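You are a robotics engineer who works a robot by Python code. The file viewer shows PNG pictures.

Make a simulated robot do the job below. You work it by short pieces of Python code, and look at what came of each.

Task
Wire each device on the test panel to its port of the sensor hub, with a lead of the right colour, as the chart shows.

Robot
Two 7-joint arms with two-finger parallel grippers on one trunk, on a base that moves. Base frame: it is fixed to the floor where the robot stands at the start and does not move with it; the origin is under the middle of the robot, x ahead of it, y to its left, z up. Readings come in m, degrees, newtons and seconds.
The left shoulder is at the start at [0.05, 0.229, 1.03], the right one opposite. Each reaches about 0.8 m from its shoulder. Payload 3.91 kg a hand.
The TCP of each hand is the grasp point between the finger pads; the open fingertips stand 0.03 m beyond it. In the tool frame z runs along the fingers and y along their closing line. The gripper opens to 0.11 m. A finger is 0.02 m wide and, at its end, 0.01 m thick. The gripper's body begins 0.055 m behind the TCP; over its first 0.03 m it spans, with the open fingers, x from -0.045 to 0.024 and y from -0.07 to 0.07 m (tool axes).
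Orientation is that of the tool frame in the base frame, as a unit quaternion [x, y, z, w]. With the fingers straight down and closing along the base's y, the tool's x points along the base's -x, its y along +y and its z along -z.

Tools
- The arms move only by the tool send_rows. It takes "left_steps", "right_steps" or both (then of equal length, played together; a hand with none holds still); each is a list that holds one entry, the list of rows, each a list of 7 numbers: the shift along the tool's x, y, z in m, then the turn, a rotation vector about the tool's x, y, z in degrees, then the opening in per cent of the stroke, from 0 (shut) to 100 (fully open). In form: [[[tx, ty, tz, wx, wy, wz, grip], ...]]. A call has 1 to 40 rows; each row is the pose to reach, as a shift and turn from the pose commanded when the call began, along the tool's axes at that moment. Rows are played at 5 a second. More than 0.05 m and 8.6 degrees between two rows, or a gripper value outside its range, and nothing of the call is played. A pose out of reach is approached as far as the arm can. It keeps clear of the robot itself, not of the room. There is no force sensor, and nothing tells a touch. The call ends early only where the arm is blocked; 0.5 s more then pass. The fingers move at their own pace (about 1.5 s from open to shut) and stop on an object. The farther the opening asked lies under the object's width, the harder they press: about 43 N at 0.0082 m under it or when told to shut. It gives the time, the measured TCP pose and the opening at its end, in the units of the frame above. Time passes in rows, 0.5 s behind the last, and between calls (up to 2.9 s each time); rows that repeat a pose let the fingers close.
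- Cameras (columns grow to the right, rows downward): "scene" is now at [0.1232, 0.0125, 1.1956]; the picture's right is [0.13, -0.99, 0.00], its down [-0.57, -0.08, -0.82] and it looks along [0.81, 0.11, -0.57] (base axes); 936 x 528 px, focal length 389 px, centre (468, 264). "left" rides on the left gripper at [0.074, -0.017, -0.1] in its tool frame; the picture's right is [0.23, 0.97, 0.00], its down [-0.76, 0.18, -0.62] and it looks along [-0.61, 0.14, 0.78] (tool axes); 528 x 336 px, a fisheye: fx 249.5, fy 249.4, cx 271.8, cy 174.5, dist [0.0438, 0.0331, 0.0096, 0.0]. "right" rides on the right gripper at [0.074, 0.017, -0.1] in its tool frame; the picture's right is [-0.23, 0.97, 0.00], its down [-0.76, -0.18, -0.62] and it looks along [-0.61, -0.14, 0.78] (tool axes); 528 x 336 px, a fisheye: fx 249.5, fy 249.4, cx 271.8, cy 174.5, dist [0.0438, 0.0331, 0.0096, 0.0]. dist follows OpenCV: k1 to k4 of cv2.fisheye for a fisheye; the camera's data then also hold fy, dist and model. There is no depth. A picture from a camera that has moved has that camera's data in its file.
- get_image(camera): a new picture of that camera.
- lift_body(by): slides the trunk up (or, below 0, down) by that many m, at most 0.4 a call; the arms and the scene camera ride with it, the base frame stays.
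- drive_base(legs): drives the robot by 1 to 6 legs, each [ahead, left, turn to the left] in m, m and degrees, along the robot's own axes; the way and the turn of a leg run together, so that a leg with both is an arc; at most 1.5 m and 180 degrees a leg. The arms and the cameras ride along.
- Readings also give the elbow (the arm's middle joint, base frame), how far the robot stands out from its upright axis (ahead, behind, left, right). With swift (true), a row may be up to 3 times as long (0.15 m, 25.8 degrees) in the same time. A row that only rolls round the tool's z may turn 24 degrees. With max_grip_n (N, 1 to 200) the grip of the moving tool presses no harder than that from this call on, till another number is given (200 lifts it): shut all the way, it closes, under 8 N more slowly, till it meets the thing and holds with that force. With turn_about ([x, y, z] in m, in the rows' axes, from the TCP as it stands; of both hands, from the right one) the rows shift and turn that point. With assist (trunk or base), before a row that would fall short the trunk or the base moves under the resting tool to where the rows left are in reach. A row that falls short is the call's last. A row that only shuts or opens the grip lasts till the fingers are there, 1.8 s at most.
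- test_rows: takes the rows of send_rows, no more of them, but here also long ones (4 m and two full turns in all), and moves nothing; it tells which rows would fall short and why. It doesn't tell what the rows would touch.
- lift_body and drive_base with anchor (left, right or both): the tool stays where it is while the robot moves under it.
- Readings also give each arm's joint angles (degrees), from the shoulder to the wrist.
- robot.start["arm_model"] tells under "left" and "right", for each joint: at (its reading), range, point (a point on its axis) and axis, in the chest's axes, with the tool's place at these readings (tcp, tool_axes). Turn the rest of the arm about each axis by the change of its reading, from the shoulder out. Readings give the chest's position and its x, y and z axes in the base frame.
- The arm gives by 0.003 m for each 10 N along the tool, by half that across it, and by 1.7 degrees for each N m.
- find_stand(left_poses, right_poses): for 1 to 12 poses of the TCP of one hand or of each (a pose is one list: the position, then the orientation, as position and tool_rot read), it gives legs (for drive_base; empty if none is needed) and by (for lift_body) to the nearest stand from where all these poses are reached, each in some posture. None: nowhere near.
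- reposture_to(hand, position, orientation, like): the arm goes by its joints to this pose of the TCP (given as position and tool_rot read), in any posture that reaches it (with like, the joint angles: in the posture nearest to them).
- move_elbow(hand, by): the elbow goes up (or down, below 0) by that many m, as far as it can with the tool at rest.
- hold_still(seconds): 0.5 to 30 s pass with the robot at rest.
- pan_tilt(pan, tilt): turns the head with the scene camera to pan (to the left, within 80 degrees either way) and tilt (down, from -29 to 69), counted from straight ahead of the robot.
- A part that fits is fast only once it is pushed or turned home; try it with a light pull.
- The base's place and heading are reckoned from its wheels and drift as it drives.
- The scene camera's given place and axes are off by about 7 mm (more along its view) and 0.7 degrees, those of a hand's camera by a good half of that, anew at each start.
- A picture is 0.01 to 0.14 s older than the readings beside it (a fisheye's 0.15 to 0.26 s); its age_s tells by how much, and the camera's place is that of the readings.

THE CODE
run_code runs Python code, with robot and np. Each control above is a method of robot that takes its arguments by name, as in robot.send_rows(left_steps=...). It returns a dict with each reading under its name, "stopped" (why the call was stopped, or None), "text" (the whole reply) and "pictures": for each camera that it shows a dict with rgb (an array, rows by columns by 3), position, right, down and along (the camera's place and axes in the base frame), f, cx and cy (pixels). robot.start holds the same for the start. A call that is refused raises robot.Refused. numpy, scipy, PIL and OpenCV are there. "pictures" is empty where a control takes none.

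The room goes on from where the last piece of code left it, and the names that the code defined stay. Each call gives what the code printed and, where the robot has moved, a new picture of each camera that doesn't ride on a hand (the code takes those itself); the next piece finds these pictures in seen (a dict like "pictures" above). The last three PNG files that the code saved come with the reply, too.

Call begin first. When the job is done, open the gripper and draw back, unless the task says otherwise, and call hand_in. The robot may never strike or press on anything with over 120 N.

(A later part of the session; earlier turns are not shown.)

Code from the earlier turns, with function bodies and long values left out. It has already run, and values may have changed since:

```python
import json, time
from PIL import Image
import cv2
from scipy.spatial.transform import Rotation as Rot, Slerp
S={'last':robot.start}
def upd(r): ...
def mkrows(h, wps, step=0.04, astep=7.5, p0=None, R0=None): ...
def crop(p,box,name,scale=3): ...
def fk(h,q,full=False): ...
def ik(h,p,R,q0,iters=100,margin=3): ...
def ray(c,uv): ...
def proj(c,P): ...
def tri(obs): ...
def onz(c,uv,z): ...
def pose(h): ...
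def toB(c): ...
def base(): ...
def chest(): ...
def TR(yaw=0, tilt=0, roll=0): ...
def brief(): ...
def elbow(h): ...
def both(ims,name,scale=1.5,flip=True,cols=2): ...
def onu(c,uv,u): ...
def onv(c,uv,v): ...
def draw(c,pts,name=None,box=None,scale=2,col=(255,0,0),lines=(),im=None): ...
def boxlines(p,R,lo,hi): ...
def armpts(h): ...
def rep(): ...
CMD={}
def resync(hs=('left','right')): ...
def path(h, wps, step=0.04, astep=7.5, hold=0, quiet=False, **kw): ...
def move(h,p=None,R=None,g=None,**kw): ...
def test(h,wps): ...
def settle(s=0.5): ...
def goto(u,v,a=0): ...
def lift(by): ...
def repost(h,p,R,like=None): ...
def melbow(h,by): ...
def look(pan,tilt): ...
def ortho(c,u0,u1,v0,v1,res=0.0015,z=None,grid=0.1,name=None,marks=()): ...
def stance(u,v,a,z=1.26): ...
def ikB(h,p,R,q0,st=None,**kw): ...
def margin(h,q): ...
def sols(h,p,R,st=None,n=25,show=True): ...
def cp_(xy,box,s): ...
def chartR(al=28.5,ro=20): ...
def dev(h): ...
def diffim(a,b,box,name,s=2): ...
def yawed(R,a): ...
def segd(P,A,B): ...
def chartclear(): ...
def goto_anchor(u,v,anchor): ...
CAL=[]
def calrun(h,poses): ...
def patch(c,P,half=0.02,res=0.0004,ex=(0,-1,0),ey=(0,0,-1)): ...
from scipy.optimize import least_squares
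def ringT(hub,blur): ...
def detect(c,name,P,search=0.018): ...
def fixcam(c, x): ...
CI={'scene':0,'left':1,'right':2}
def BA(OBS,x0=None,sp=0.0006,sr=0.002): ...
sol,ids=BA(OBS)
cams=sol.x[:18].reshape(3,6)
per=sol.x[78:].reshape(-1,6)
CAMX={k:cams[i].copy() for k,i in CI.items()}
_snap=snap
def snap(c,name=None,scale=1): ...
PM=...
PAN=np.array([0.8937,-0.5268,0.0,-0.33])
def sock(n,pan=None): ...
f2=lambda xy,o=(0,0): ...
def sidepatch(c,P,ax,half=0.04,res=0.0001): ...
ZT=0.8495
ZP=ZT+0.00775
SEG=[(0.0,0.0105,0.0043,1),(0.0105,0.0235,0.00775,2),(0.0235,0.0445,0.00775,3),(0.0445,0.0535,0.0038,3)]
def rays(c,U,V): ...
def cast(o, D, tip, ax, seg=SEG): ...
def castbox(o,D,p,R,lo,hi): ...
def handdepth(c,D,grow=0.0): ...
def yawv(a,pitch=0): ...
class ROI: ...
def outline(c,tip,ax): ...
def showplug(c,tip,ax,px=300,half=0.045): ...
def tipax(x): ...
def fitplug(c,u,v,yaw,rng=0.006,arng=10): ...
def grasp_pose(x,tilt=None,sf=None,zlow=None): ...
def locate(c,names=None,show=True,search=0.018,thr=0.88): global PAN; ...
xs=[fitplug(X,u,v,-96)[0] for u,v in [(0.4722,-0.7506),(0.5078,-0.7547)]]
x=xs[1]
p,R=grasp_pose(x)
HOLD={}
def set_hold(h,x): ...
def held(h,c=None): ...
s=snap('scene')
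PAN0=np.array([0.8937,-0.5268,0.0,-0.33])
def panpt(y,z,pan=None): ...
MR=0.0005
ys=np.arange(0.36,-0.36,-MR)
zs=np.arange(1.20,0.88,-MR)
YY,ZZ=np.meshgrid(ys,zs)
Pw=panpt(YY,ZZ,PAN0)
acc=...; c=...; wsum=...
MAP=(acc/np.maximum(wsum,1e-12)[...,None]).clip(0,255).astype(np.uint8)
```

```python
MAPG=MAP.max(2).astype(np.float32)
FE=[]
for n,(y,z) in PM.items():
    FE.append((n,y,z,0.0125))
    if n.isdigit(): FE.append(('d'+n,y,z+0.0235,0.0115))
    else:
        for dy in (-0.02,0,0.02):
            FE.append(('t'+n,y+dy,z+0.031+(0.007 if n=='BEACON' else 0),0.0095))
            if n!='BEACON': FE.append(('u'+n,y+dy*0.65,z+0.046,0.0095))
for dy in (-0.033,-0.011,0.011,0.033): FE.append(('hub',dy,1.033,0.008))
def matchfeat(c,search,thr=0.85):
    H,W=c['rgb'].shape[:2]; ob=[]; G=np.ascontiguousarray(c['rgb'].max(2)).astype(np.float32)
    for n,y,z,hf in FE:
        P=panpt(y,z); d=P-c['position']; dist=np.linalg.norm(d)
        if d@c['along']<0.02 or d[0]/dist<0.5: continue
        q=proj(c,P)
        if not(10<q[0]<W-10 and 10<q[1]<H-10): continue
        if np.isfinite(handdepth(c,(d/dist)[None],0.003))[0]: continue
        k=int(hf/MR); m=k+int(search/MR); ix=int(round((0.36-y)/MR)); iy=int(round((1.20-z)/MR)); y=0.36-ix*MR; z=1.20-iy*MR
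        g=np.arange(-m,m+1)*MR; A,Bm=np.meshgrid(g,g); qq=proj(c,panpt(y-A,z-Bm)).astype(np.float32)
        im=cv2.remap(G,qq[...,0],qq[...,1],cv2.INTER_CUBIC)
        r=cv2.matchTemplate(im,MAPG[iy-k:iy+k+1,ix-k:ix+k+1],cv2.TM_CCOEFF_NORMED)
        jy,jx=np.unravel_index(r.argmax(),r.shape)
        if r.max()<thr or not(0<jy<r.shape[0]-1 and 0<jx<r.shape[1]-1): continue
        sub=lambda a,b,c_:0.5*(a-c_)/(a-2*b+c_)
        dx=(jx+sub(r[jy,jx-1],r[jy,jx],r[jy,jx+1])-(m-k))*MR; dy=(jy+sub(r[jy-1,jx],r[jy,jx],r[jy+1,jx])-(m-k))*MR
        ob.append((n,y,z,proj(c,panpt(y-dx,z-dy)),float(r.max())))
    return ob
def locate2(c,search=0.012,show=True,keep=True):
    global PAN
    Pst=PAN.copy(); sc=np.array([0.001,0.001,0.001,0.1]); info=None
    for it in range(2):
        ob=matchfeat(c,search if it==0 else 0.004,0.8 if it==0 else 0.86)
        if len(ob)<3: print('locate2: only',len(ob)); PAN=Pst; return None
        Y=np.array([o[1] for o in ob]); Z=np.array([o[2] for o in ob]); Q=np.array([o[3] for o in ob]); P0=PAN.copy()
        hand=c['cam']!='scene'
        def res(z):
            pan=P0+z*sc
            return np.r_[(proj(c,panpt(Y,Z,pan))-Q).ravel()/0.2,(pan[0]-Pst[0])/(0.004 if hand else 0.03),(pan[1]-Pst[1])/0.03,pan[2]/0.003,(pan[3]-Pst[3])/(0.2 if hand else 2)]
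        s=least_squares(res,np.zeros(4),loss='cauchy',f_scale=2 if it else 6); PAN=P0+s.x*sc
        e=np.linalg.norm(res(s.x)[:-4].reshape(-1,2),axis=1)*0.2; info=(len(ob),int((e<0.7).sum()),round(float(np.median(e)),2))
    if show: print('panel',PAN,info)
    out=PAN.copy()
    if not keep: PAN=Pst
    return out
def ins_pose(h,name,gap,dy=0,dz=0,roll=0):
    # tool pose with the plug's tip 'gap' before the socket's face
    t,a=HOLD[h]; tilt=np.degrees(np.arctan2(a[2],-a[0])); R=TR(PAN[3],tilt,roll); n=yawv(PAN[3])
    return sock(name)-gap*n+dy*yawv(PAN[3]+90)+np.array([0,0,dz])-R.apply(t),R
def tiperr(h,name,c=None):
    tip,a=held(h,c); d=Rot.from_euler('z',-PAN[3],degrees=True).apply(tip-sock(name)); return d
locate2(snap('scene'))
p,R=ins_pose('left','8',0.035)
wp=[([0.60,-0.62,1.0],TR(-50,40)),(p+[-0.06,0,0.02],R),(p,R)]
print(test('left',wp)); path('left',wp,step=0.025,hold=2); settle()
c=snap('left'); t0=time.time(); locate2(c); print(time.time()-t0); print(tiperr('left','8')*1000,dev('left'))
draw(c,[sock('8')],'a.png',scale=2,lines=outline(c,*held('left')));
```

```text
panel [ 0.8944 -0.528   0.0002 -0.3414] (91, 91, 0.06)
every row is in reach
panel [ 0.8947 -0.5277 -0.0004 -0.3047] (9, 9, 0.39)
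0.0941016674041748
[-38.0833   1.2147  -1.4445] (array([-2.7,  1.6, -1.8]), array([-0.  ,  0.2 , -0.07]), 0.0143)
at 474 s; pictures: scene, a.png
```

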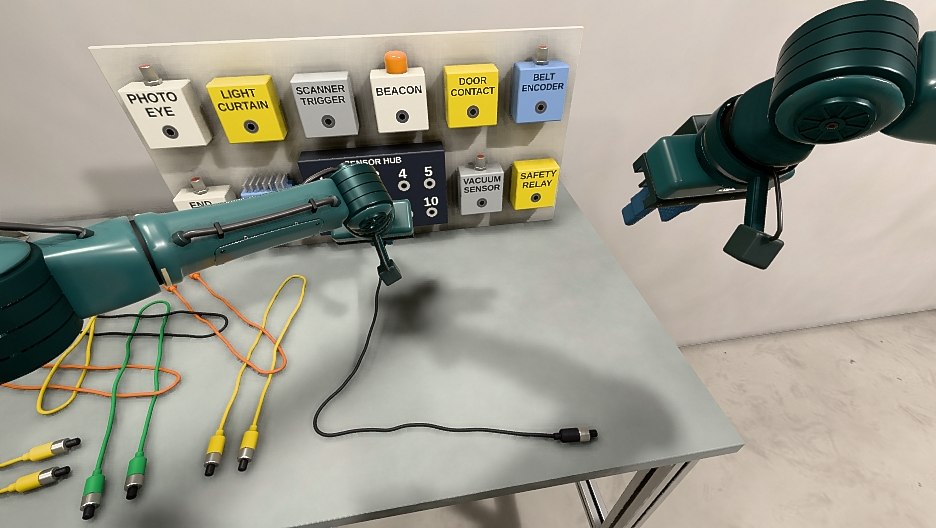

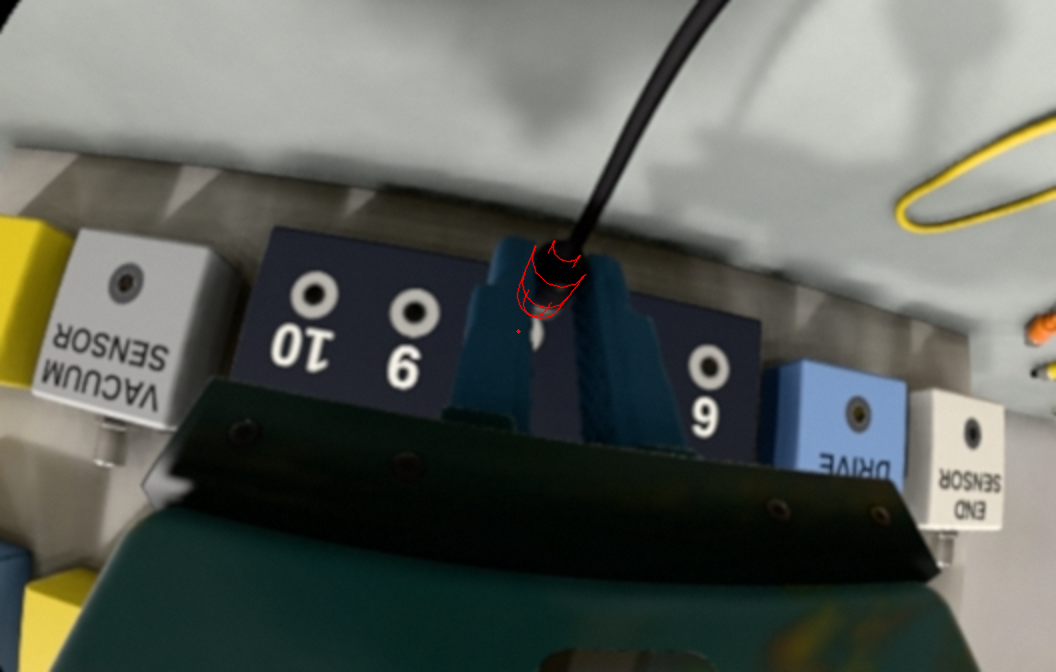

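```python
def shiftP(h,d,**kw):
    # shift of the commanded pose in the panel's axes
    return move(h,CMD[h][0]+Rot.from_euler('z',PAN[3],degrees=True).apply(d),**kw)
def meas(h,name,show=False):
    settle(); c=snap(h); ok=locate2(c,0.008,show); S['c']=c
    return tiperr(h,name),ok is not None
h,name='left','8'
e=tiperr(h,name); shiftP(h,np.array([-0.005,0,0])-e,step=0.01,hold=1); e,ok=meas(h,name,True); print(e*1000)
shiftP(h,np.array([-0.002,0,0])-e,step=0.01,hold=1); e,ok=meas(h,name,True); print(e*1000,dev(h))
for k in range(4):
    shiftP(h,[0.003,0,0],hold=1); e,ok=meas(h,name); print(k,e*1000,dev(h))
draw(S['c'],[sock(name)],'a.png',scale=2,lines=outline(S['c'],*held(h)));
```

```text
panel [ 0.8934 -0.5274  0.0012 -0.4386] (13, 13, 0.16)
[-3.916   0.0167 -1.1062]
panel [ 0.8938 -0.5279 -0.001  -0.4257] (15, 15, 0.05)
[-2.7685 -0.7155  2.8742] (array([-3.2,  0.6, -0.7]), array([-0.  ,  0.2 , -0.07]), 0.0143)
0 [ 0.5078 -1.1452  1.128 ] (array([-2.7,  0.3, -0.8]), array([ 0.04,  0.45, -0.08]), 0.0143)
1 [ 3.1566 -2.31    2.0359] (array([-3.2, -0.2, -0.8]), array([0.  , 0.68, 0.15]), 0.0143)
2 [ 3.8347 -0.6835  0.8142] (array([-5.7,  1.3, -0.6]), array([0.04, 0.67, 0.04]), 0.0143)
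3 [ 5.2957 -0.6788  1.1638] (array([-5.9,  0.4, -0.8]), array([0.03, 1.04, 0.25]), 0.0143)
at 481 s; pictures: scene, a.png
```

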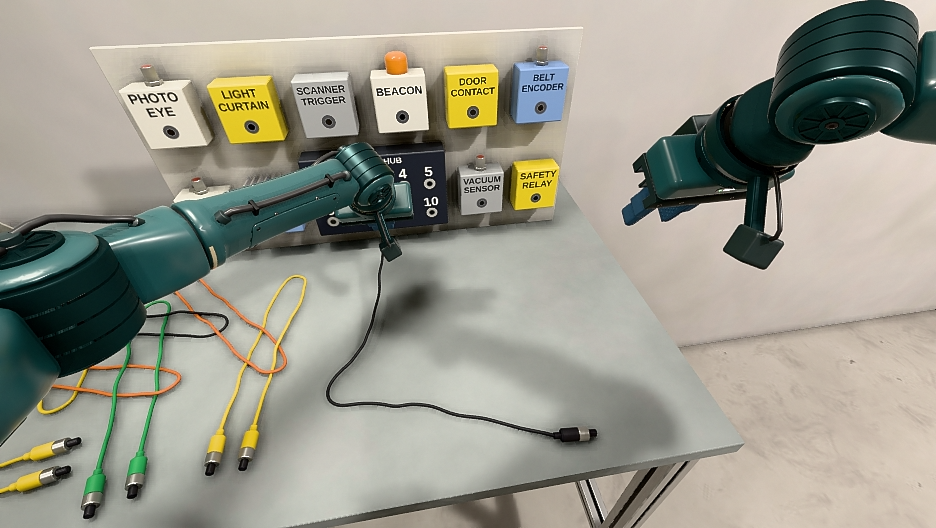

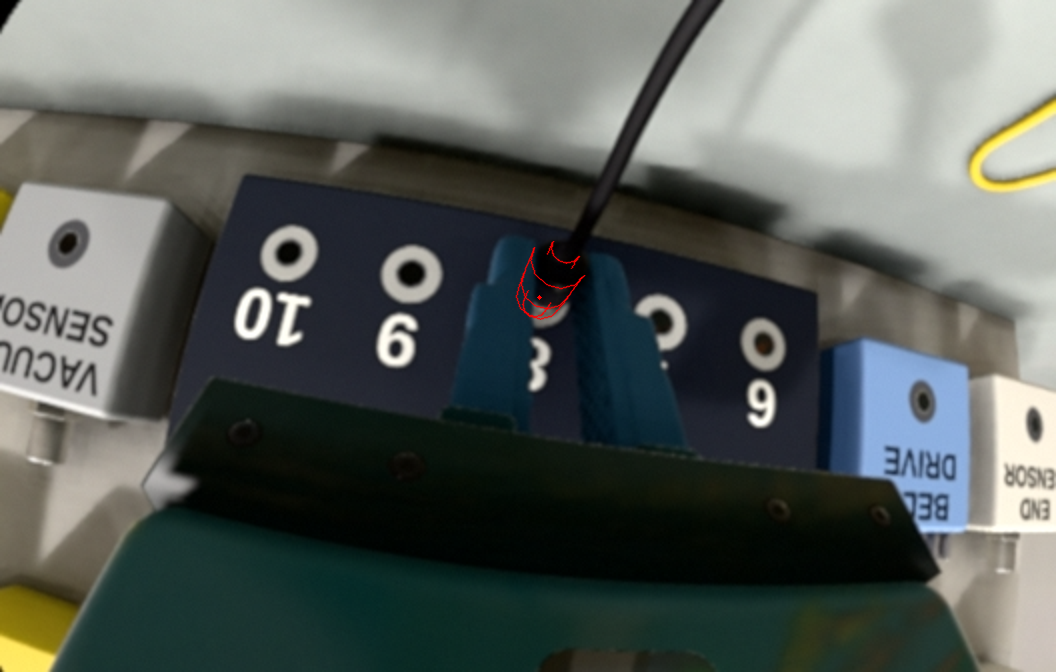

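```python
wp=[([0.76,-0.72,1.03],TR(50,40),100),([0.815,-0.665,0.965],TR(75,42))]
print(test('right',wp)); path('right',wp,hold=2); settle()
c=snap('right'); 
Image.fromarray(np.hstack([cv2.resize(c['rgb'],(792,504))[::-1,::-1],showplug(c,*held('left'),504,0.045)[::-1,::-1]])).save('a.png')
```

```text
every row is in reach
at 484 s; pictures: scene, a.png
```

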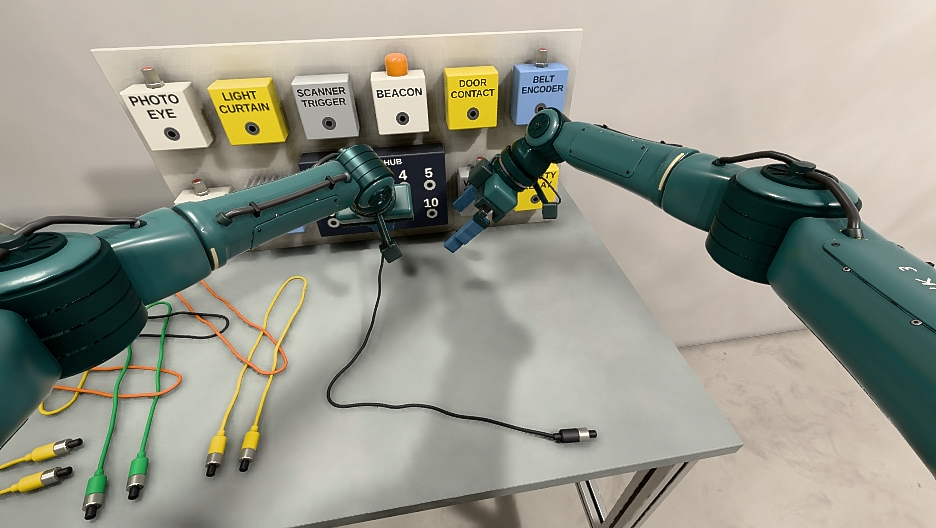

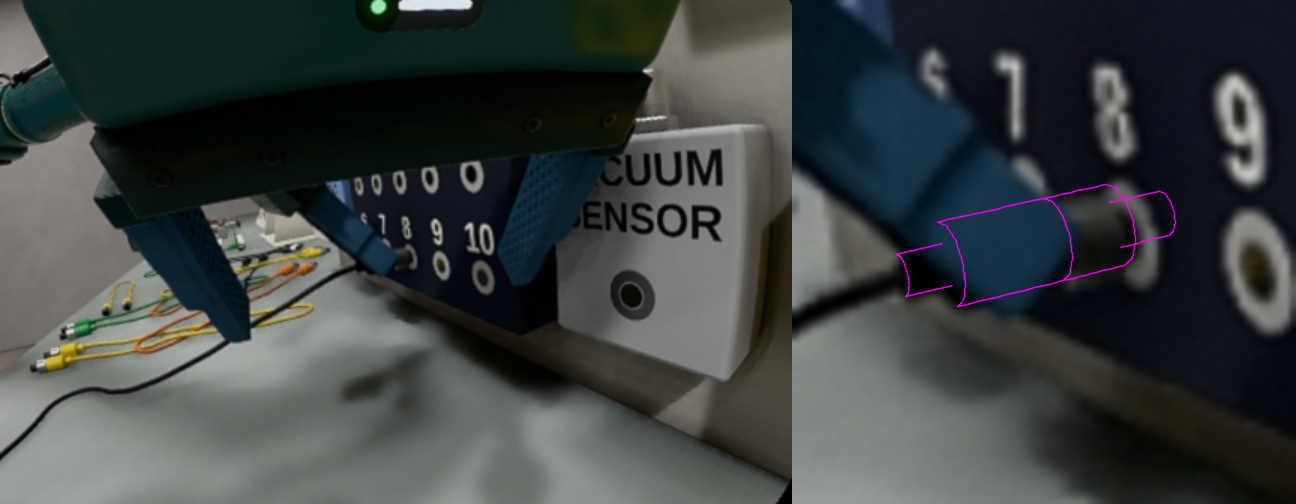

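```python
h,name='left','8'; ims=[showplug(snap('right'),*held('left'),300,0.035)[::-1,::-1]]
for k in range(5):
    shiftP(h,[0.002,0,0],hold=1); e,ok=meas(h,name); print(k,e*1000,dev(h))
    c=snap('right'); q=proj(c,sock('8')).astype(int)
    ims.append(cv2.resize(c['rgb'][q[1]-30:q[1]+30,q[0]-20:q[0]+40],(300,300),interpolation=cv2.INTER_CUBIC)[::-1,::-1])
    if e[0]>0.0105: break
both([np.clip(i*1.6,0,255).astype(np.uint8) for i in ims[1:]],'a.png',1,flip=False,cols=5)
```

```text
0 [ 8.5239 -1.637   0.0192] (array([-5.5,  0.3, -2.1]), array([0.06, 0.78, 0.05]), 0.0143)
1 [ 8.8255 -1.0616 -0.0551] (array([-6.8,  1. , -2. ]), array([0.15, 0.91, 0.18]), 0.0143)
off by [-0.0087  0.0008 -0.0018]
2 [ 8.7277 -1.6642 -0.3919] (array([-8.7,  0.8, -1.8]), array([0.07, 1.03, 0.15]), 0.0143)
off by [-0.0106  0.0006 -0.0017]
3 [ 8.8353 -1.3393  0.2423] (array([-10.6,   0.6,  -1.7]), array([0.17, 1.23, 0.31]), 0.0143)
off by [-0.0125  0.0006 -0.0016]
4 [ 9.128  -1.1749 -0.3243] (array([-12.4,   0.6,  -1.6]), array([0.11, 1.5 , 0.26]), 0.0143)
at 490 s; pictures: scene, a.png
```

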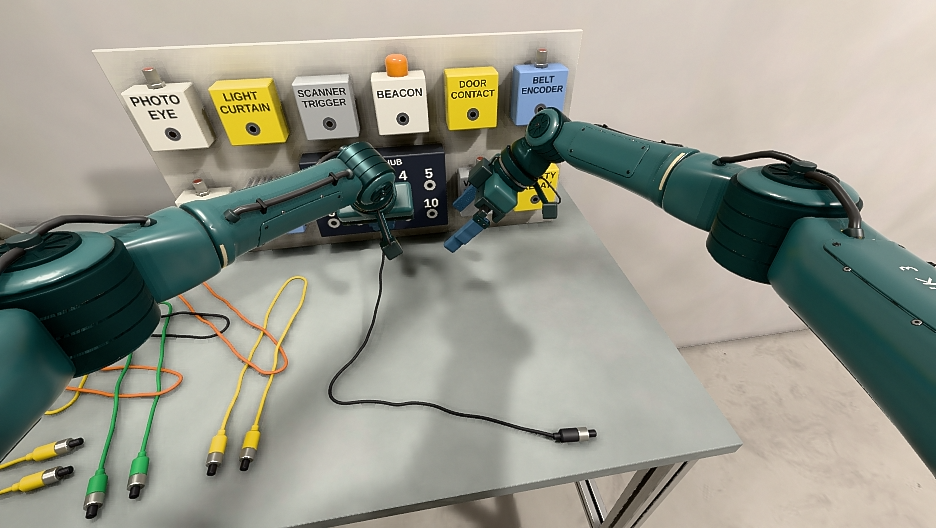

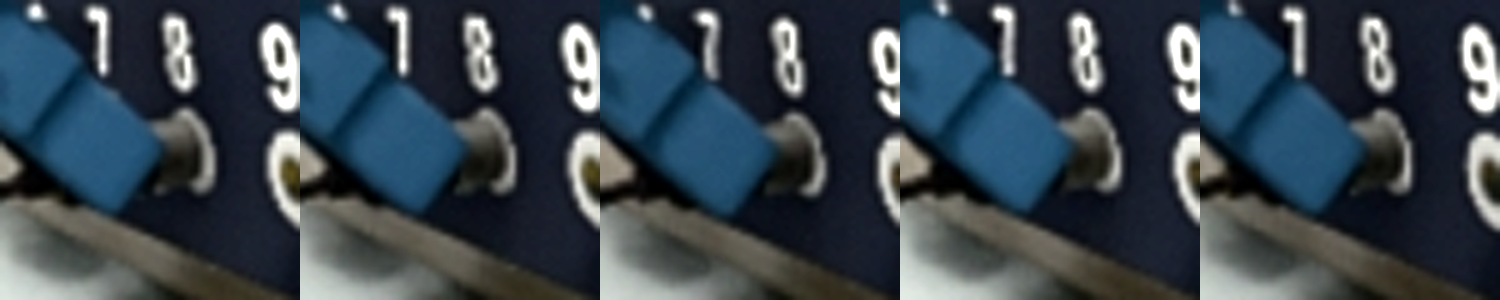

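```python
for d in (-0.006,-0.003,-0.0015,-0.0015):
    shiftP(h,[d,0,0],hold=1,quiet=True); e,ok=meas(h,name); print(d,e*1000,dev(h))
shiftP(h,[0.006,0,0],hold=1,quiet=True); e,ok=meas(h,name); print(e*1000,dev(h))
shiftP(h,[-0.002,0,0],hold=1,quiet=True)
move(h,g=24,hold=1); print(dev(h))
p,R=CMD[h]; move(h,p-0.05*R.apply([0,0,1])+[0,0,0.005],step=0.015,hold=1); settle()
c=snap('right'); locate2(c,keep=False)
Image.fromarray(np.hstack([cv2.resize(c['rgb'],(792,504))[::-1,::-1],showplug(c,sock('8')+0.0105*yawv(PAN[3]),yawv(PAN[3]),504,0.045)[::-1,::-1]])).save('a.png')
```

```text
-0.006 [ 8.921  -1.2665 -0.8164] (array([-6.7,  0.7, -2. ]), array([0.21, 1.01, 0.08]), 0.0143)
-0.003 [ 7.8253 -0.2483 -0.7465] (array([-3.8,  0.8, -2.1]), array([0.15, 0.87, 0.2 ]), 0.0143)
-0.0015 [ 9.1826 -2.3602  1.0985] (array([-2.3,  0.8, -2.2]), array([-0.04,  0.58, -0.11]), 0.0143)
-0.0015 [ 9.1285 -1.1167 -0.2724] (array([-0.9,  0.9, -2.5]), array([ 0.02,  0.31, -0.07]), 0.0143)
[ 8.4634 -1.0686 -0.3463] (array([-6.6,  0.8, -2. ]), array([0.1 , 1.03, 0.04]), 0.0143)
(array([-0.2,  0.8,  0.5]), array([0.08, 0.29, 0.08]), 0.0265)
panel [ 0.8948 -0.5274 -0.0006 -0.3324] (8, 8, 0.32)
at 498 s; pictures: scene, a.png
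```

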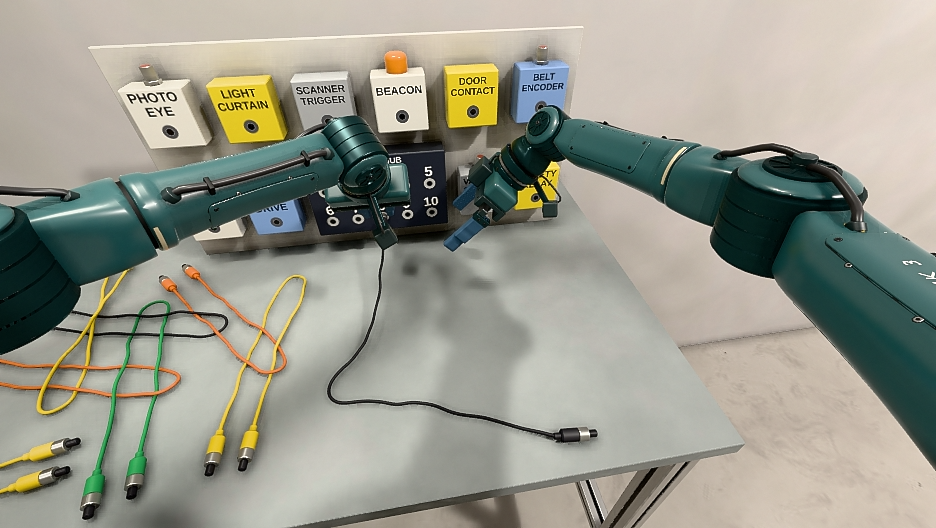

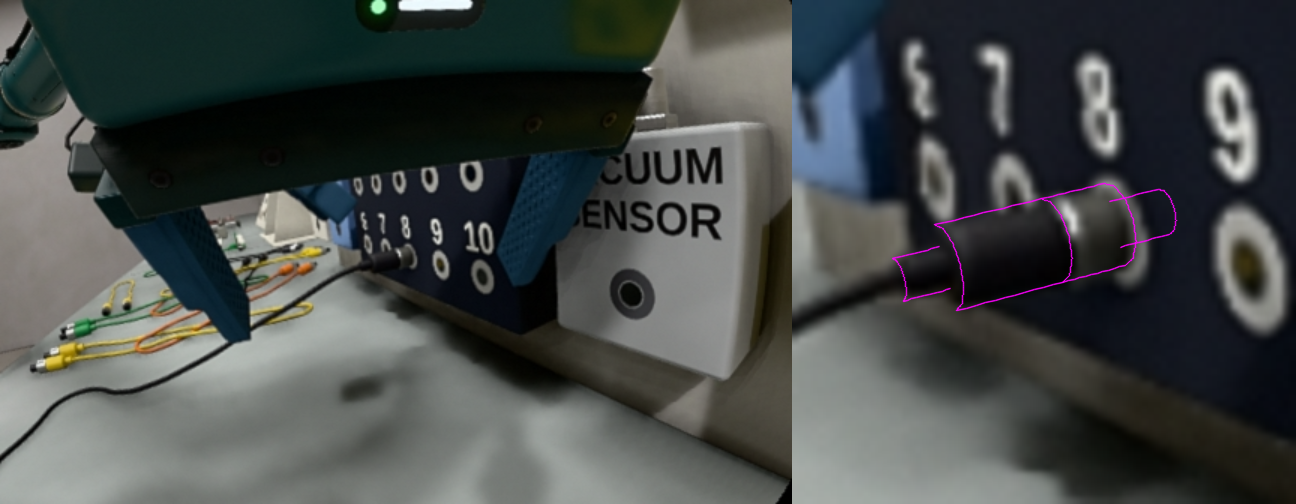

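```python
def seat(c,name,show=False):
    pan=locate2(c,0.008,False,keep=False)
    if pan is None: pan=PAN
    n=yawv(pan[3]); P=sock(name,pan); roi=ROI(c,P+0.008*n,n,pad=0.005)
    # only what lies before the face counts
    best=[]
    for d in np.arange(0.002,0.0131,0.0005):
        lab,t=cast(c['position'],roi.D,P+d*n,n,[(max(s1,d),s2,r,l) for s1,s2,r,l in SEG if s2>d]); m=roi.free
        lab=lab[m]; I=roi.I[m]; k=np.bincount(lab,minlength=4)+1e-6; mu=np.stack([np.bincount(lab,I[:,j],4) for j in range(3)],1)/k[:,None]
        best.append((np.minimum(np.linalg.norm(I-mu[lab],axis=1),110).mean(),d))
    return min(best)[1],P,n
print(seat(c,'8')[0])
p,R=CMD['left']; path('left',[(p+[-0.06,0,0.08],R),([0.62,-0.22,1.12],TR(0,40))])
move('right',[0.66,-0.86,1.10],TR(0,40),g=26)
X=snap('scene'); locate2(X); print(seat(X,'8')[0])
m=onz(X,(577,435),ZP); x,f=fitplug(X,m[0],m[1],-100); print(x,f)
both([showplug(X,*tipax(x),220)],'a.png',1,flip=False,cols=1)
p,R=grasp_pose(x); print(test('right',[(p+[0,0,0.15],R),(p,R)])); sols('right',p,R); brief()
```

```text
0.0115
panel [ 0.8942 -0.528   0.0002 -0.3494] (90, 90, 0.05)
0.011000000000000001
[  0.4734  -0.746  -96.0833] 34.99577553195601
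right hand would fall short: row 5 (row 5: joint 3, 7 at its end (1 is at the shoulder); short by 0.088 m and 0.0 degrees; another posture of the arm reaches the last pose; with assist the robot looks for a place from which the rows are in reach)
  m 3 [  82.   20. -111.  111.   82. -110. -169.] elbow [ 0.4951 -0.8854  1.1285]
  m 3 [  81.   20. -110.  111.   81. -111. -169.] elbow [ 0.4935 -0.8874  1.1229]
  m 3 [  80.   20. -109.  111.   80. -112. -169.] elbow [ 0.4924 -0.8887  1.1189]
t 504.1 stopped None base [ 0.1509 -0.5683 -0.1   ] chest z 1.1758 head [-10.0, 40.1]
  left [ 0.6206 -0.2172  1.12  ] yaw,tilt,roll [ 0.1 39.8  0. ] w 0.0265 q [99.2, 80.5, -81.6, 121.1, 74.1, -74.0, 42.4]
  right [ 0.6571 -0.8619  1.1014] yaw,tilt,roll [-0. 40. -0.] w 0.0283 q [124.8, 66.2, -116.8, 118.4, 71.7, -63.7, 57.0]
at 504 s; pictures: scene, a.png
```

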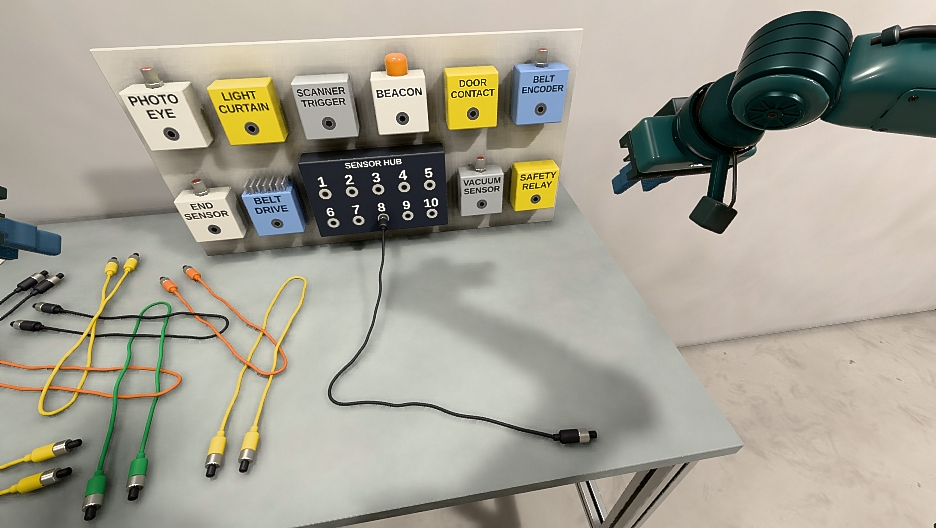

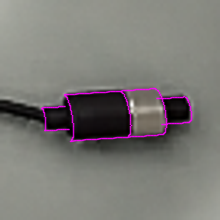

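```python
BIAS={'left':np.array([0,-0.0012,-0.0002]),'right':np.zeros(3)}
def okpath(h,wp):
    tx=test(h,wp)
    if 'every row' not in tx: print('UNREACHABLE',tx); return False
    return True
def pick(h,x,via=(),g=26,tilt=None,up=0.07,hi=0.12):
    p,R=grasp_pose(x,tilt)
    wp=[(w[0],w[1],g) for w in via]+[(p+[0,0,hi],R,g),(p+[0,0,0.05],R,g)]
    if not okpath(h,wp+[(p,R)]): return False
    if path(h,wp,step=0.035).get('bad'): return False
    move(h,p+[0,0,0.018],R,step=0.015,hold=2)
    corr=(p+[0,0,0.018])-pose(h)[0]; corr=np.clip(corr*0.7,-0.004,0.004)
    S['pre']=snap(h)
    move(h,p+corr+[0,0,0.005],R,step=0.01); move(h,p+corr-[0,0,0.0005],R,hold=2)
    d0=pose(h)[0]-p
    if d0[2]>0.0035: print('high',d0*1000)
    move(h,g=0,hold=2); w=S['last'][h+'_width']; print('at',np.round((pose(h)[0]-p)*1000,1),'width',w,'elbow',np.round(elbow(h),2))
    if not 0.0125<w<0.0155: print('BAD GRIP'); return False
    pg,Rg=pose(h); tip,a=tipax(x); t=Rg.inv().apply(tip-pg); t[1]=0; aa=Rg.inv().apply(a); aa[1]=0; aa/=np.linalg.norm(aa); HOLD[h]=(t,aa)
    move(h,p+[0,0,up],R,step=0.02,hold=2); settle(); S['held']=snap(h)
    print('hold',np.round(t*1000,1),'width',S['last'][h+'_width'])
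    return True
def approach(h,name,via=(),gap=0.035,back=(-0.06,0,0.02),step=0.03):
    p,R=ins_pose(h,name,gap); wp=list(via)+[(p+back,R),(p,R)]
    if not okpath(h,wp+[ins_pose(h,name,-0.02)]): return False
    if path(h,wp,step=step,hold=2).get('bad'): return False
    e,ok=meas(h,name,True); print('tip',np.round(e*1000,1),'elbow',np.round(elbow(h),2)); return ok
def push(h,name,off=(0,0),maxf=0.0075):
    tgt=BIAS[h]+np.r_[0,off]
    e=tiperr(h,name)-tgt; shiftP(h,np.array([-0.006,0,0])-e,step=0.01,hold=1,quiet=True)
    for k in range(5):
        e,ok=meas(h,name); e=e-tgt
        if not ok: print('no fix'); return False
        if np.hypot(e[1],e[2])<0.0011 and e[0]>-0.0045: break
        shiftP(h,np.array([-0.003-e[0],-0.7*e[1],-0.7*e[2]]),hold=1,quiet=True)
    else: e,ok=meas(h,name); e=e-tgt
    log=[np.round(e*1000,1).tolist()]; cd=e[0]; res=False
    for k in range(10):
        st=0.003 if k else 0.002-e[0]; lat=-0.6*e[1:] if e[0]<0.0015 else np.zeros(2)
        shiftP(h,np.r_[st,lat],hold=1,quiet=True); cd+=st
        e,ok=meas(h,name); e=e-tgt; log.append(np.round(np.r_[e,cd-e[0]]*1000,1).tolist())
        if cd-e[0]>maxf or (e[0]<0.002 and cd-e[0]>0.005):
            res=e[0]>0.007; break
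    print(log); S['press']=cd-e[0]; S['e']=e
    shiftP(h,[-(cd-e[0])+ (0.001 if res else -0.006),0,0],hold=1,quiet=True)
    print('HOME' if res else 'NOT HOME',dev(h)); return res
def release(h,g=24,back=0.05):
    move(h,g=g,hold=1,quiet=True); p,R=CMD[h]; move(h,p-back*R.apply([0,0,1])+[0,0,0.005],step=0.015,hold=1); settle()
goto(0.16,-0.69,0); X=look(0,40); locate2(X)
x,f=fitplug(X,x[0],x[1],x[2]); print(x,f)
ok=pick('left',x)
both([showplug(X,*tipax(x),300),showplug(S['pre'],*tipax(x),300),showplug(S['held'],*held('left'),300)],'a.png',1,flip=False,cols=3)
```

```text
panel [ 0.894  -0.5269  0.0001 -0.3688] (89, 89, 0.06)
[  0.4732  -0.7448 -96.4701] 52.414611980470866
at [1.  1.6 0.8] width 0.0143 elbow [ 0.46 -0.31  1.09]
hold [-23.8   0.   49.1] width 0.0143
at 517 s; pictures: scene, a.png
```

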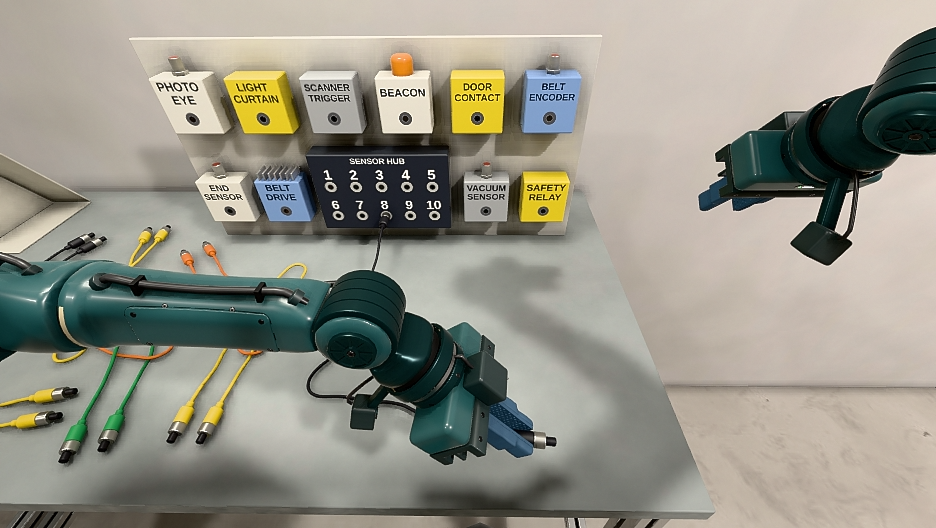

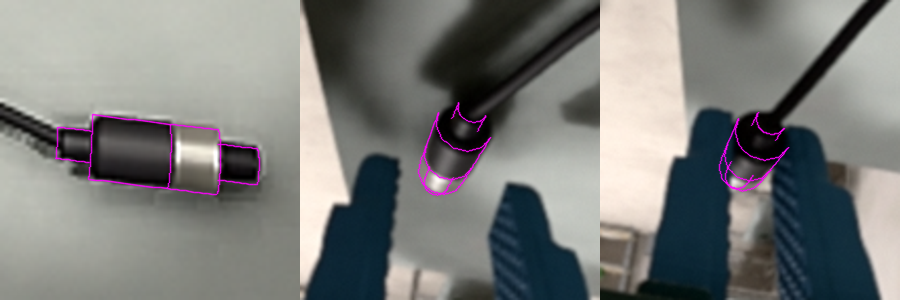

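```python
h,name='left','VAC'
if approach(h,name,via=[([0.62,-0.72,1.0],TR(-45,40))]):
    if push(h,name):
        for d in (-0.002,-0.0015):
            shiftP(h,[d,0,0],hold=1,quiet=True); e,ok=meas(h,name); print('pull',d,e*1000,dev(h))
draw(S['c'],[sock(name)],'a.png',scale=1.5,lines=outline(S['c'],*held(h)));
```

```text
panel [ 0.8934 -0.526   0.0007 -0.3468] (9, 9, 0.11)
tip [-34.2  -1.3   0.4] elbow [ 0.52 -0.47  1.12]
[[-2.8, 0.0, -1.4], [-1.4, -0.2, 1.8, 3.4], [2.7, -0.9, 0.8, 2.3], [2.8, -0.2, 1.0, 5.2], [4.9, -2.2, -1.3, 6.1], [9.8, -0.8, -1.5, 4.2], [9.8, 1.6, -0.6, 7.2], [10.9, 0.3, 0.2, 9.1]]
HOME (array([-1.2,  0.5,  2.2]), array([-0.01, -0.11,  0.11]), 0.0143)
pull -0.002 [ 9.9022 -1.884   0.47  ] (array([1.1, 0.3, 2.5]), array([-0.24, -0.4 , -0.09]), 0.0143)
pull -0.0015 [10.5381 -1.7425  0.7386] (array([2.4, 0.3, 2.3]), array([-0.17, -0.67, -0.05]), 0.0143)
at 539 s; pictures: scene, a.png
```

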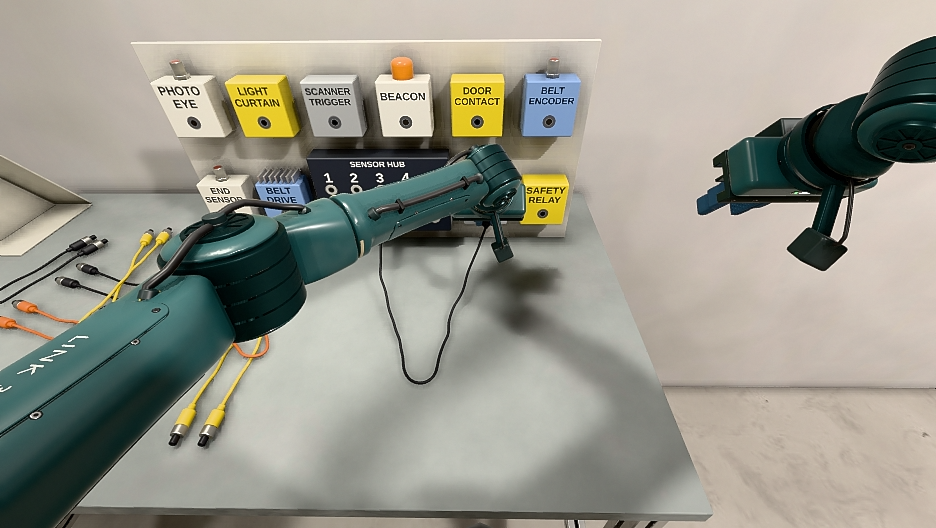

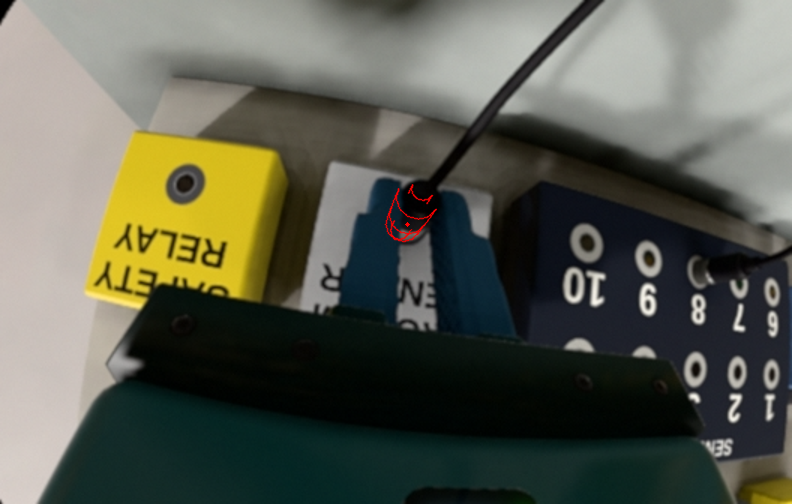

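```python
shiftP(h,[0.003,0,0],hold=1,quiet=True); release('left')
p,R=CMD['left']; path('left',[(p+[-0.06,0,0.08],R),([0.62,-0.36,1.12],TR(0,40))])
MOUNT={}
for k in ('left','right'):
    L=[c for c in CAL if c['cam']==k]
    T=np.array([c['R'].inv().apply(c['position']-c['tcp']) for c in L])
    Rs=Rot.concatenate([c['R'].inv()*Rot.from_matrix(np.stack([c['right'],c['down'],c['along']],1)) for c in L])
    print(k,T.mean(0),T.std(0)*1000,np.degrees((Rs.mean().inv()*Rs).as_rotvec().std(0)))
    MOUNT[k]=(T.mean(0),Rs.mean())
    print(np.round((T-T.mean(0))*1000,1).T)
```

```text
left [ 0.0743 -0.0172 -0.0999] [0.6506 0.3578 0.9074] [0.0727 0.0648 0.0557]
[[-0.6 -0.4 -0.5  0.1 -1.2  0.   1.2 -0.4 -0.1 -0.2  0.9  0.3  0.8]
 [-0.5  0.7 -0.1  0.5  0.2 -0.5  0.   0.1 -0.2 -0.1 -0.4 -0.2  0.5]
 [ 2.  -0.2 -0.9  1.1  0.5 -0.6 -1.3 -0.1 -0.2 -1.3 -0.  -0.   0.9]]
right [ 0.0733  0.0172 -0.1009] [0.8436 0.8159 0.705 ] [0.0752 0.0821 0.083 ]
[[-2.1  1.2 -0.7  0.3 -0.6 -0.9 -0.2  0.7  0.7  0.9  0.6 -0.  -0.1  0.3]
 [ 0.9 -0.2  0.5 -0.9  0.9  0.7 -0.9  0.2 -1.5  0.5  0.2 -1.1 -0.4  1.2]
 [ 0.3  0.1 -0.6  1.3 -0.2 -0.8 -0.3 -0.7 -0.7  1.1 -0.7  1.   0.4 -0.1]]
at 545 s; pictures: scene
```

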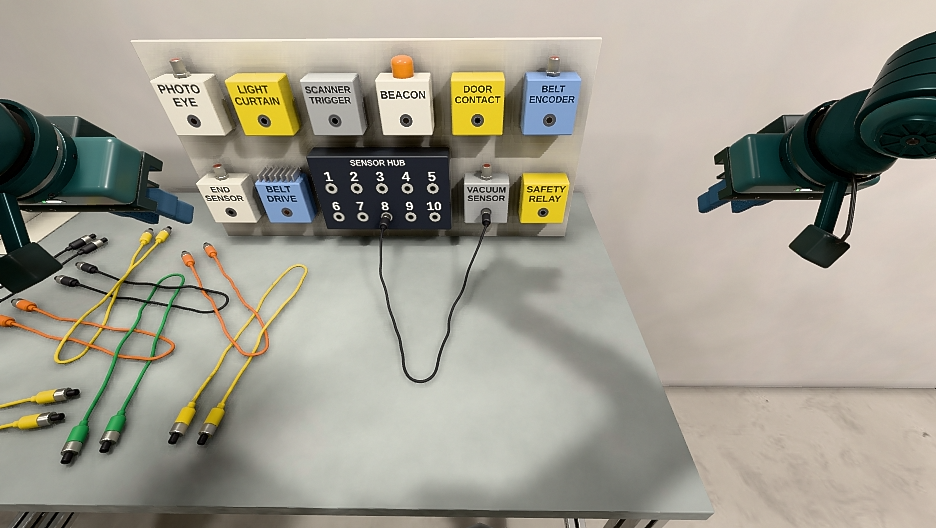

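```python
def snap(c,name=None,scale=1):
    p=_snap(c,name,scale)
    if c!='scene':
        T,Rm=MOUNT[c]; p['position']=p['tcp']+p['R'].apply(T); M=(p['R']*Rm).as_matrix(); p['right'],p['down'],p['along']=M.T
    return fixcam(p,CAMX[c])
def park(h,z=1.12,fw=0.44,side=0.36):
    b=base(); s=1 if h=='left' else -1; Rb=Rot.from_euler('z',b[2],degrees=True)
    return (np.array([b[0],b[1],z])+Rb.apply([fw,s*side,0]),TR(b[2],40))
path('left',[park('left',1.2,0.40,0.40)]); path('right',[park('right',1.2,0.40,0.40)])
goto(0.17,-0.20,0); X=look(5,42); locate2(X)
ortho(X,0.42,1.0,-0.45,0.42,res=0.0007,name='a.png',z=0.854);
```

```text
panel [ 0.891  -0.5304  0.0001 -0.3566] (82, 82, 0.07)
at 554 s; pictures: scene, a.png
```

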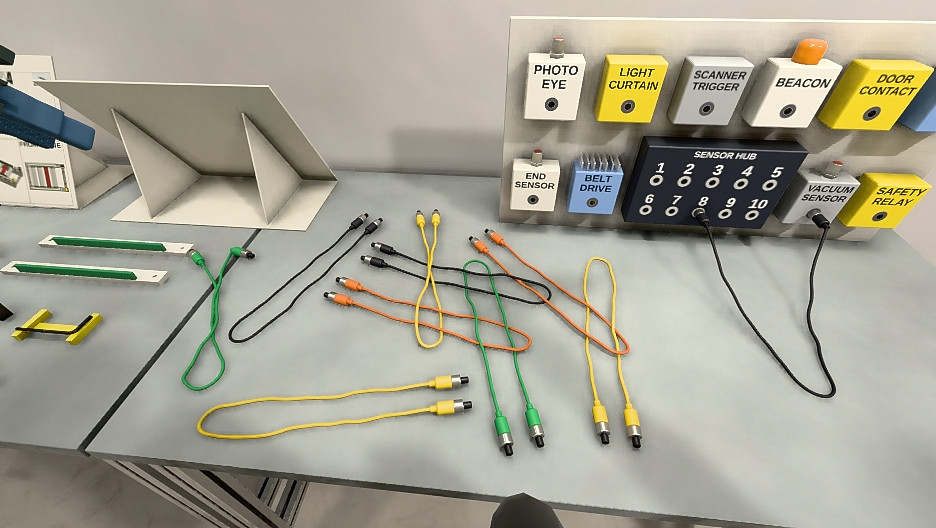

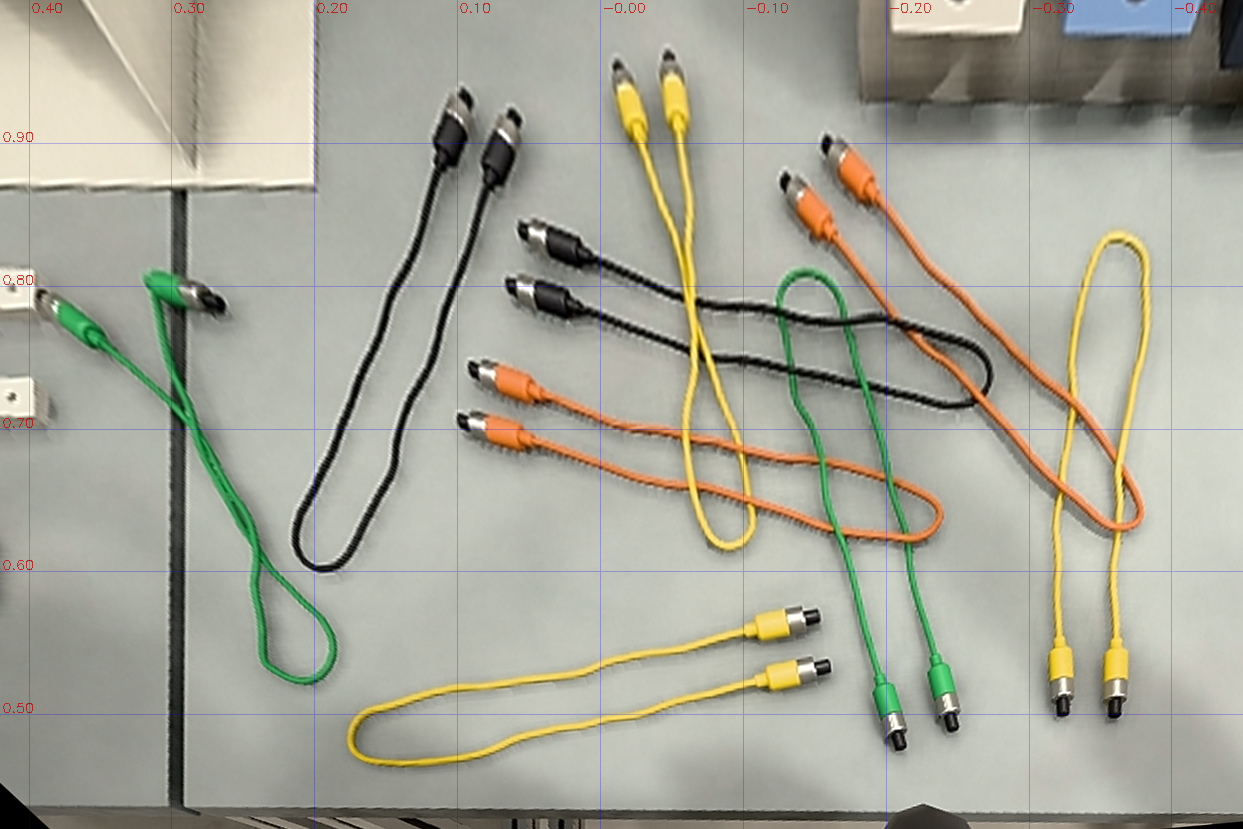

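```python
move('right',[0.78,-0.35,0.95],TR(0,10),g=100,hold=2); settle(); a=snap('right')
move('right',[0.83,-0.22,0.95],TR(0,12),hold=2); settle(); b=snap('right')
A=ortho(a,0.61,0.76,-0.42,-0.27,res=0.0003,z=0.855,grid=0); B=ortho(b,0.68,0.83,-0.31,-0.10,res=0.0003,z=0.855,grid=0)
n=min(len(A),len(B)); Image.fromarray(np.hstack([B[:n],A[:n]])).save('a.png')
path('right',[park('right',1.15)]);
```

```text
at 563 s; pictures: scene, a.png
```

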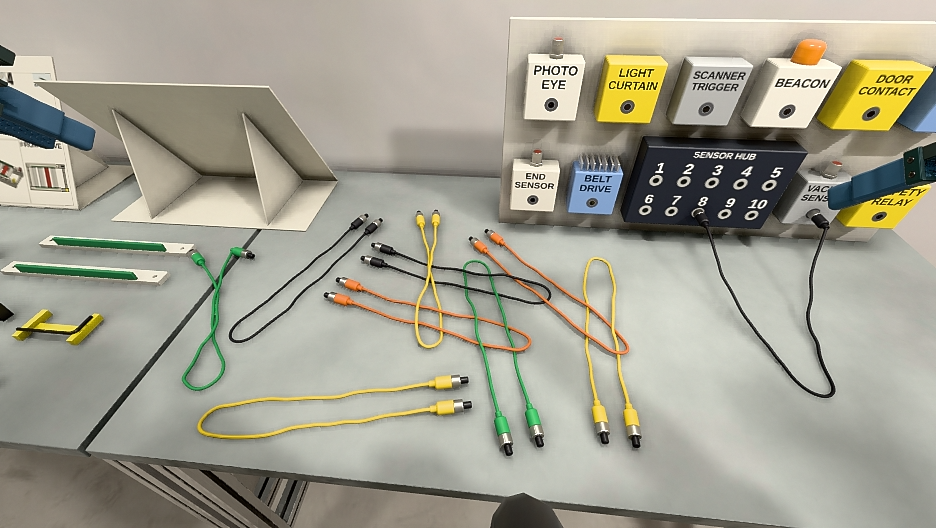

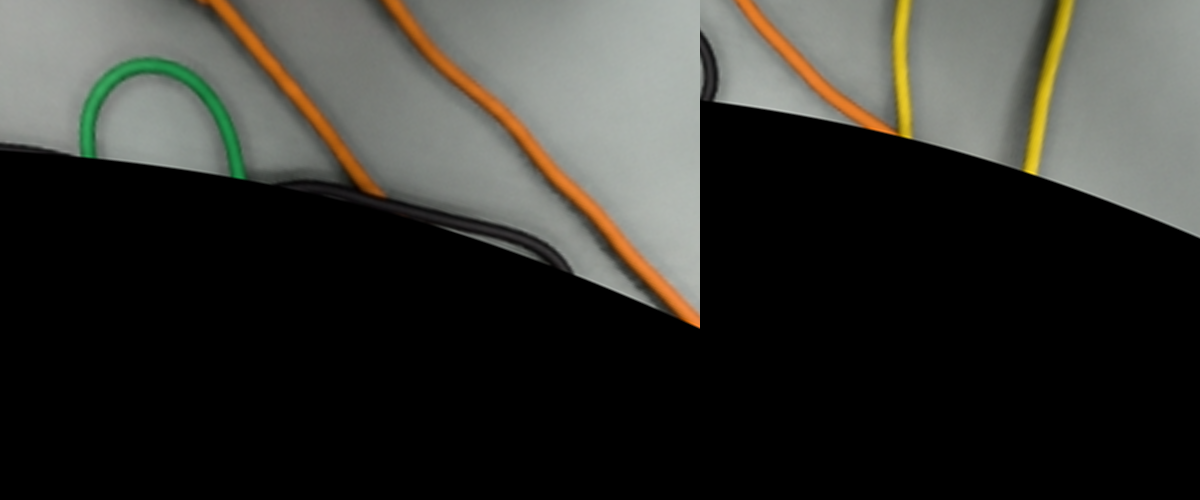

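```python
move('right',[0.67,-0.35,0.95],TR(0,8),g=100,hold=2); settle(); a=snap('right')
move('right',[0.73,-0.22,0.95],TR(0,8),hold=2); settle(); b=snap('right')
A=ortho(a,0.61,0.76,-0.42,-0.27,res=0.0003,z=0.855,grid=0); B=ortho(b,0.68,0.83,-0.31,-0.10,res=0.0003,z=0.855,grid=0)
n=min(len(A),len(B)); Image.fromarray(np.hstack([B[:n],A[:n]])).save('a.png')
path('right',[park('right',1.15)]);
```

```text
at 571 s; pictures: scene, a.png
```

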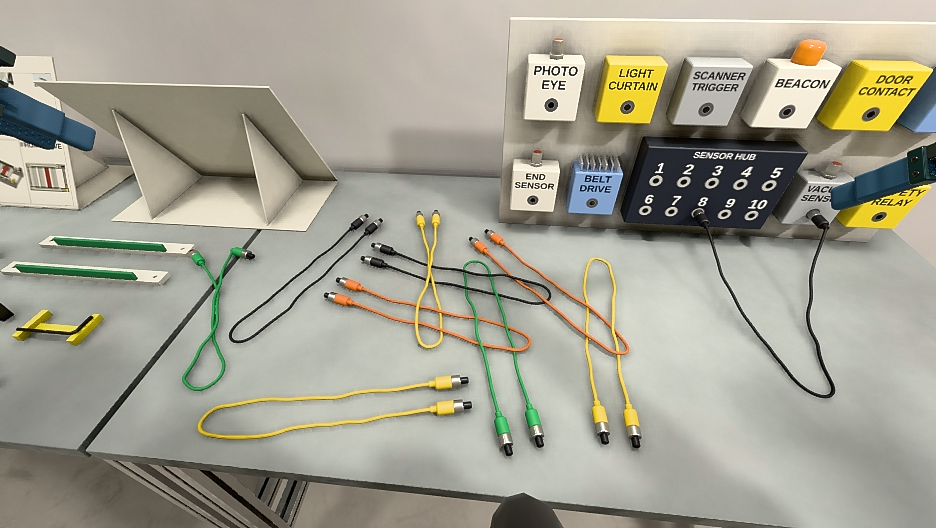

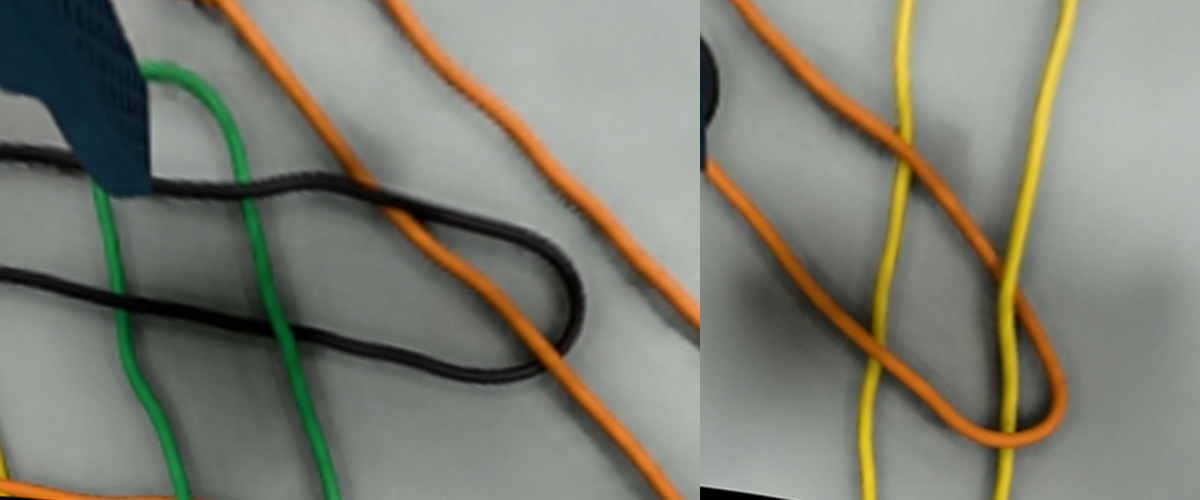

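```python
def cable_pose(u,v,yaw,tilt=12,z=None):
    R=TR(yaw,tilt); F=np.array([u,v,(ZT if z is None else z)+0.01*abs(np.sin(np.radians(tilt)))])
    return F-0.03*R.apply([0,0,1]),R
def pickcable(h,u,v,yaw,tilt=12,g=18,via=(),z=None):
    p,R=cable_pose(u,v,yaw,tilt,z); wp=[(w[0],w[1],g) for w in via]+[(p+[0,0,0.10],R,g),(p+[0,0,0.04],R,g)]
    if not okpath(h,wp+[(p,R)]): return False
    if path(h,wp,step=0.035).get('bad'): return False
    move(h,p+[0,0,0.015],R,step=0.015,hold=2); corr=np.clip((p+[0,0,0.015]-pose(h)[0])*0.7,-0.004,0.004)
    move(h,p+corr,R,step=0.008,hold=2); settle(); S['pre']=snap(h)
    move(h,g=0,hold=2); w=S['last'][h+'_width']; print('at',np.round((pose(h)[0]-p)*1000,1),'width',w)
    move(h,p+[0,0,0.04],R,step=0.015,hold=2); settle(); S['held']=snap(h)
    return 0.0015<S['last'][h+'_width']<0.0045
ortho(b,0.64,0.76,-0.36,-0.22,res=0.0003,z=0.855,grid=0.02,name='b.png',marks=[(0.688,-0.292)])
print(pickcable('right',0.688,-0.292,43))
both([S['pre'],S['held']],'a.png',1.2,flip=False)
```

```text
at [1.4 3.1 0.6] width 0.0027
True
at 580 s; pictures: scene, b.png, a.png
```

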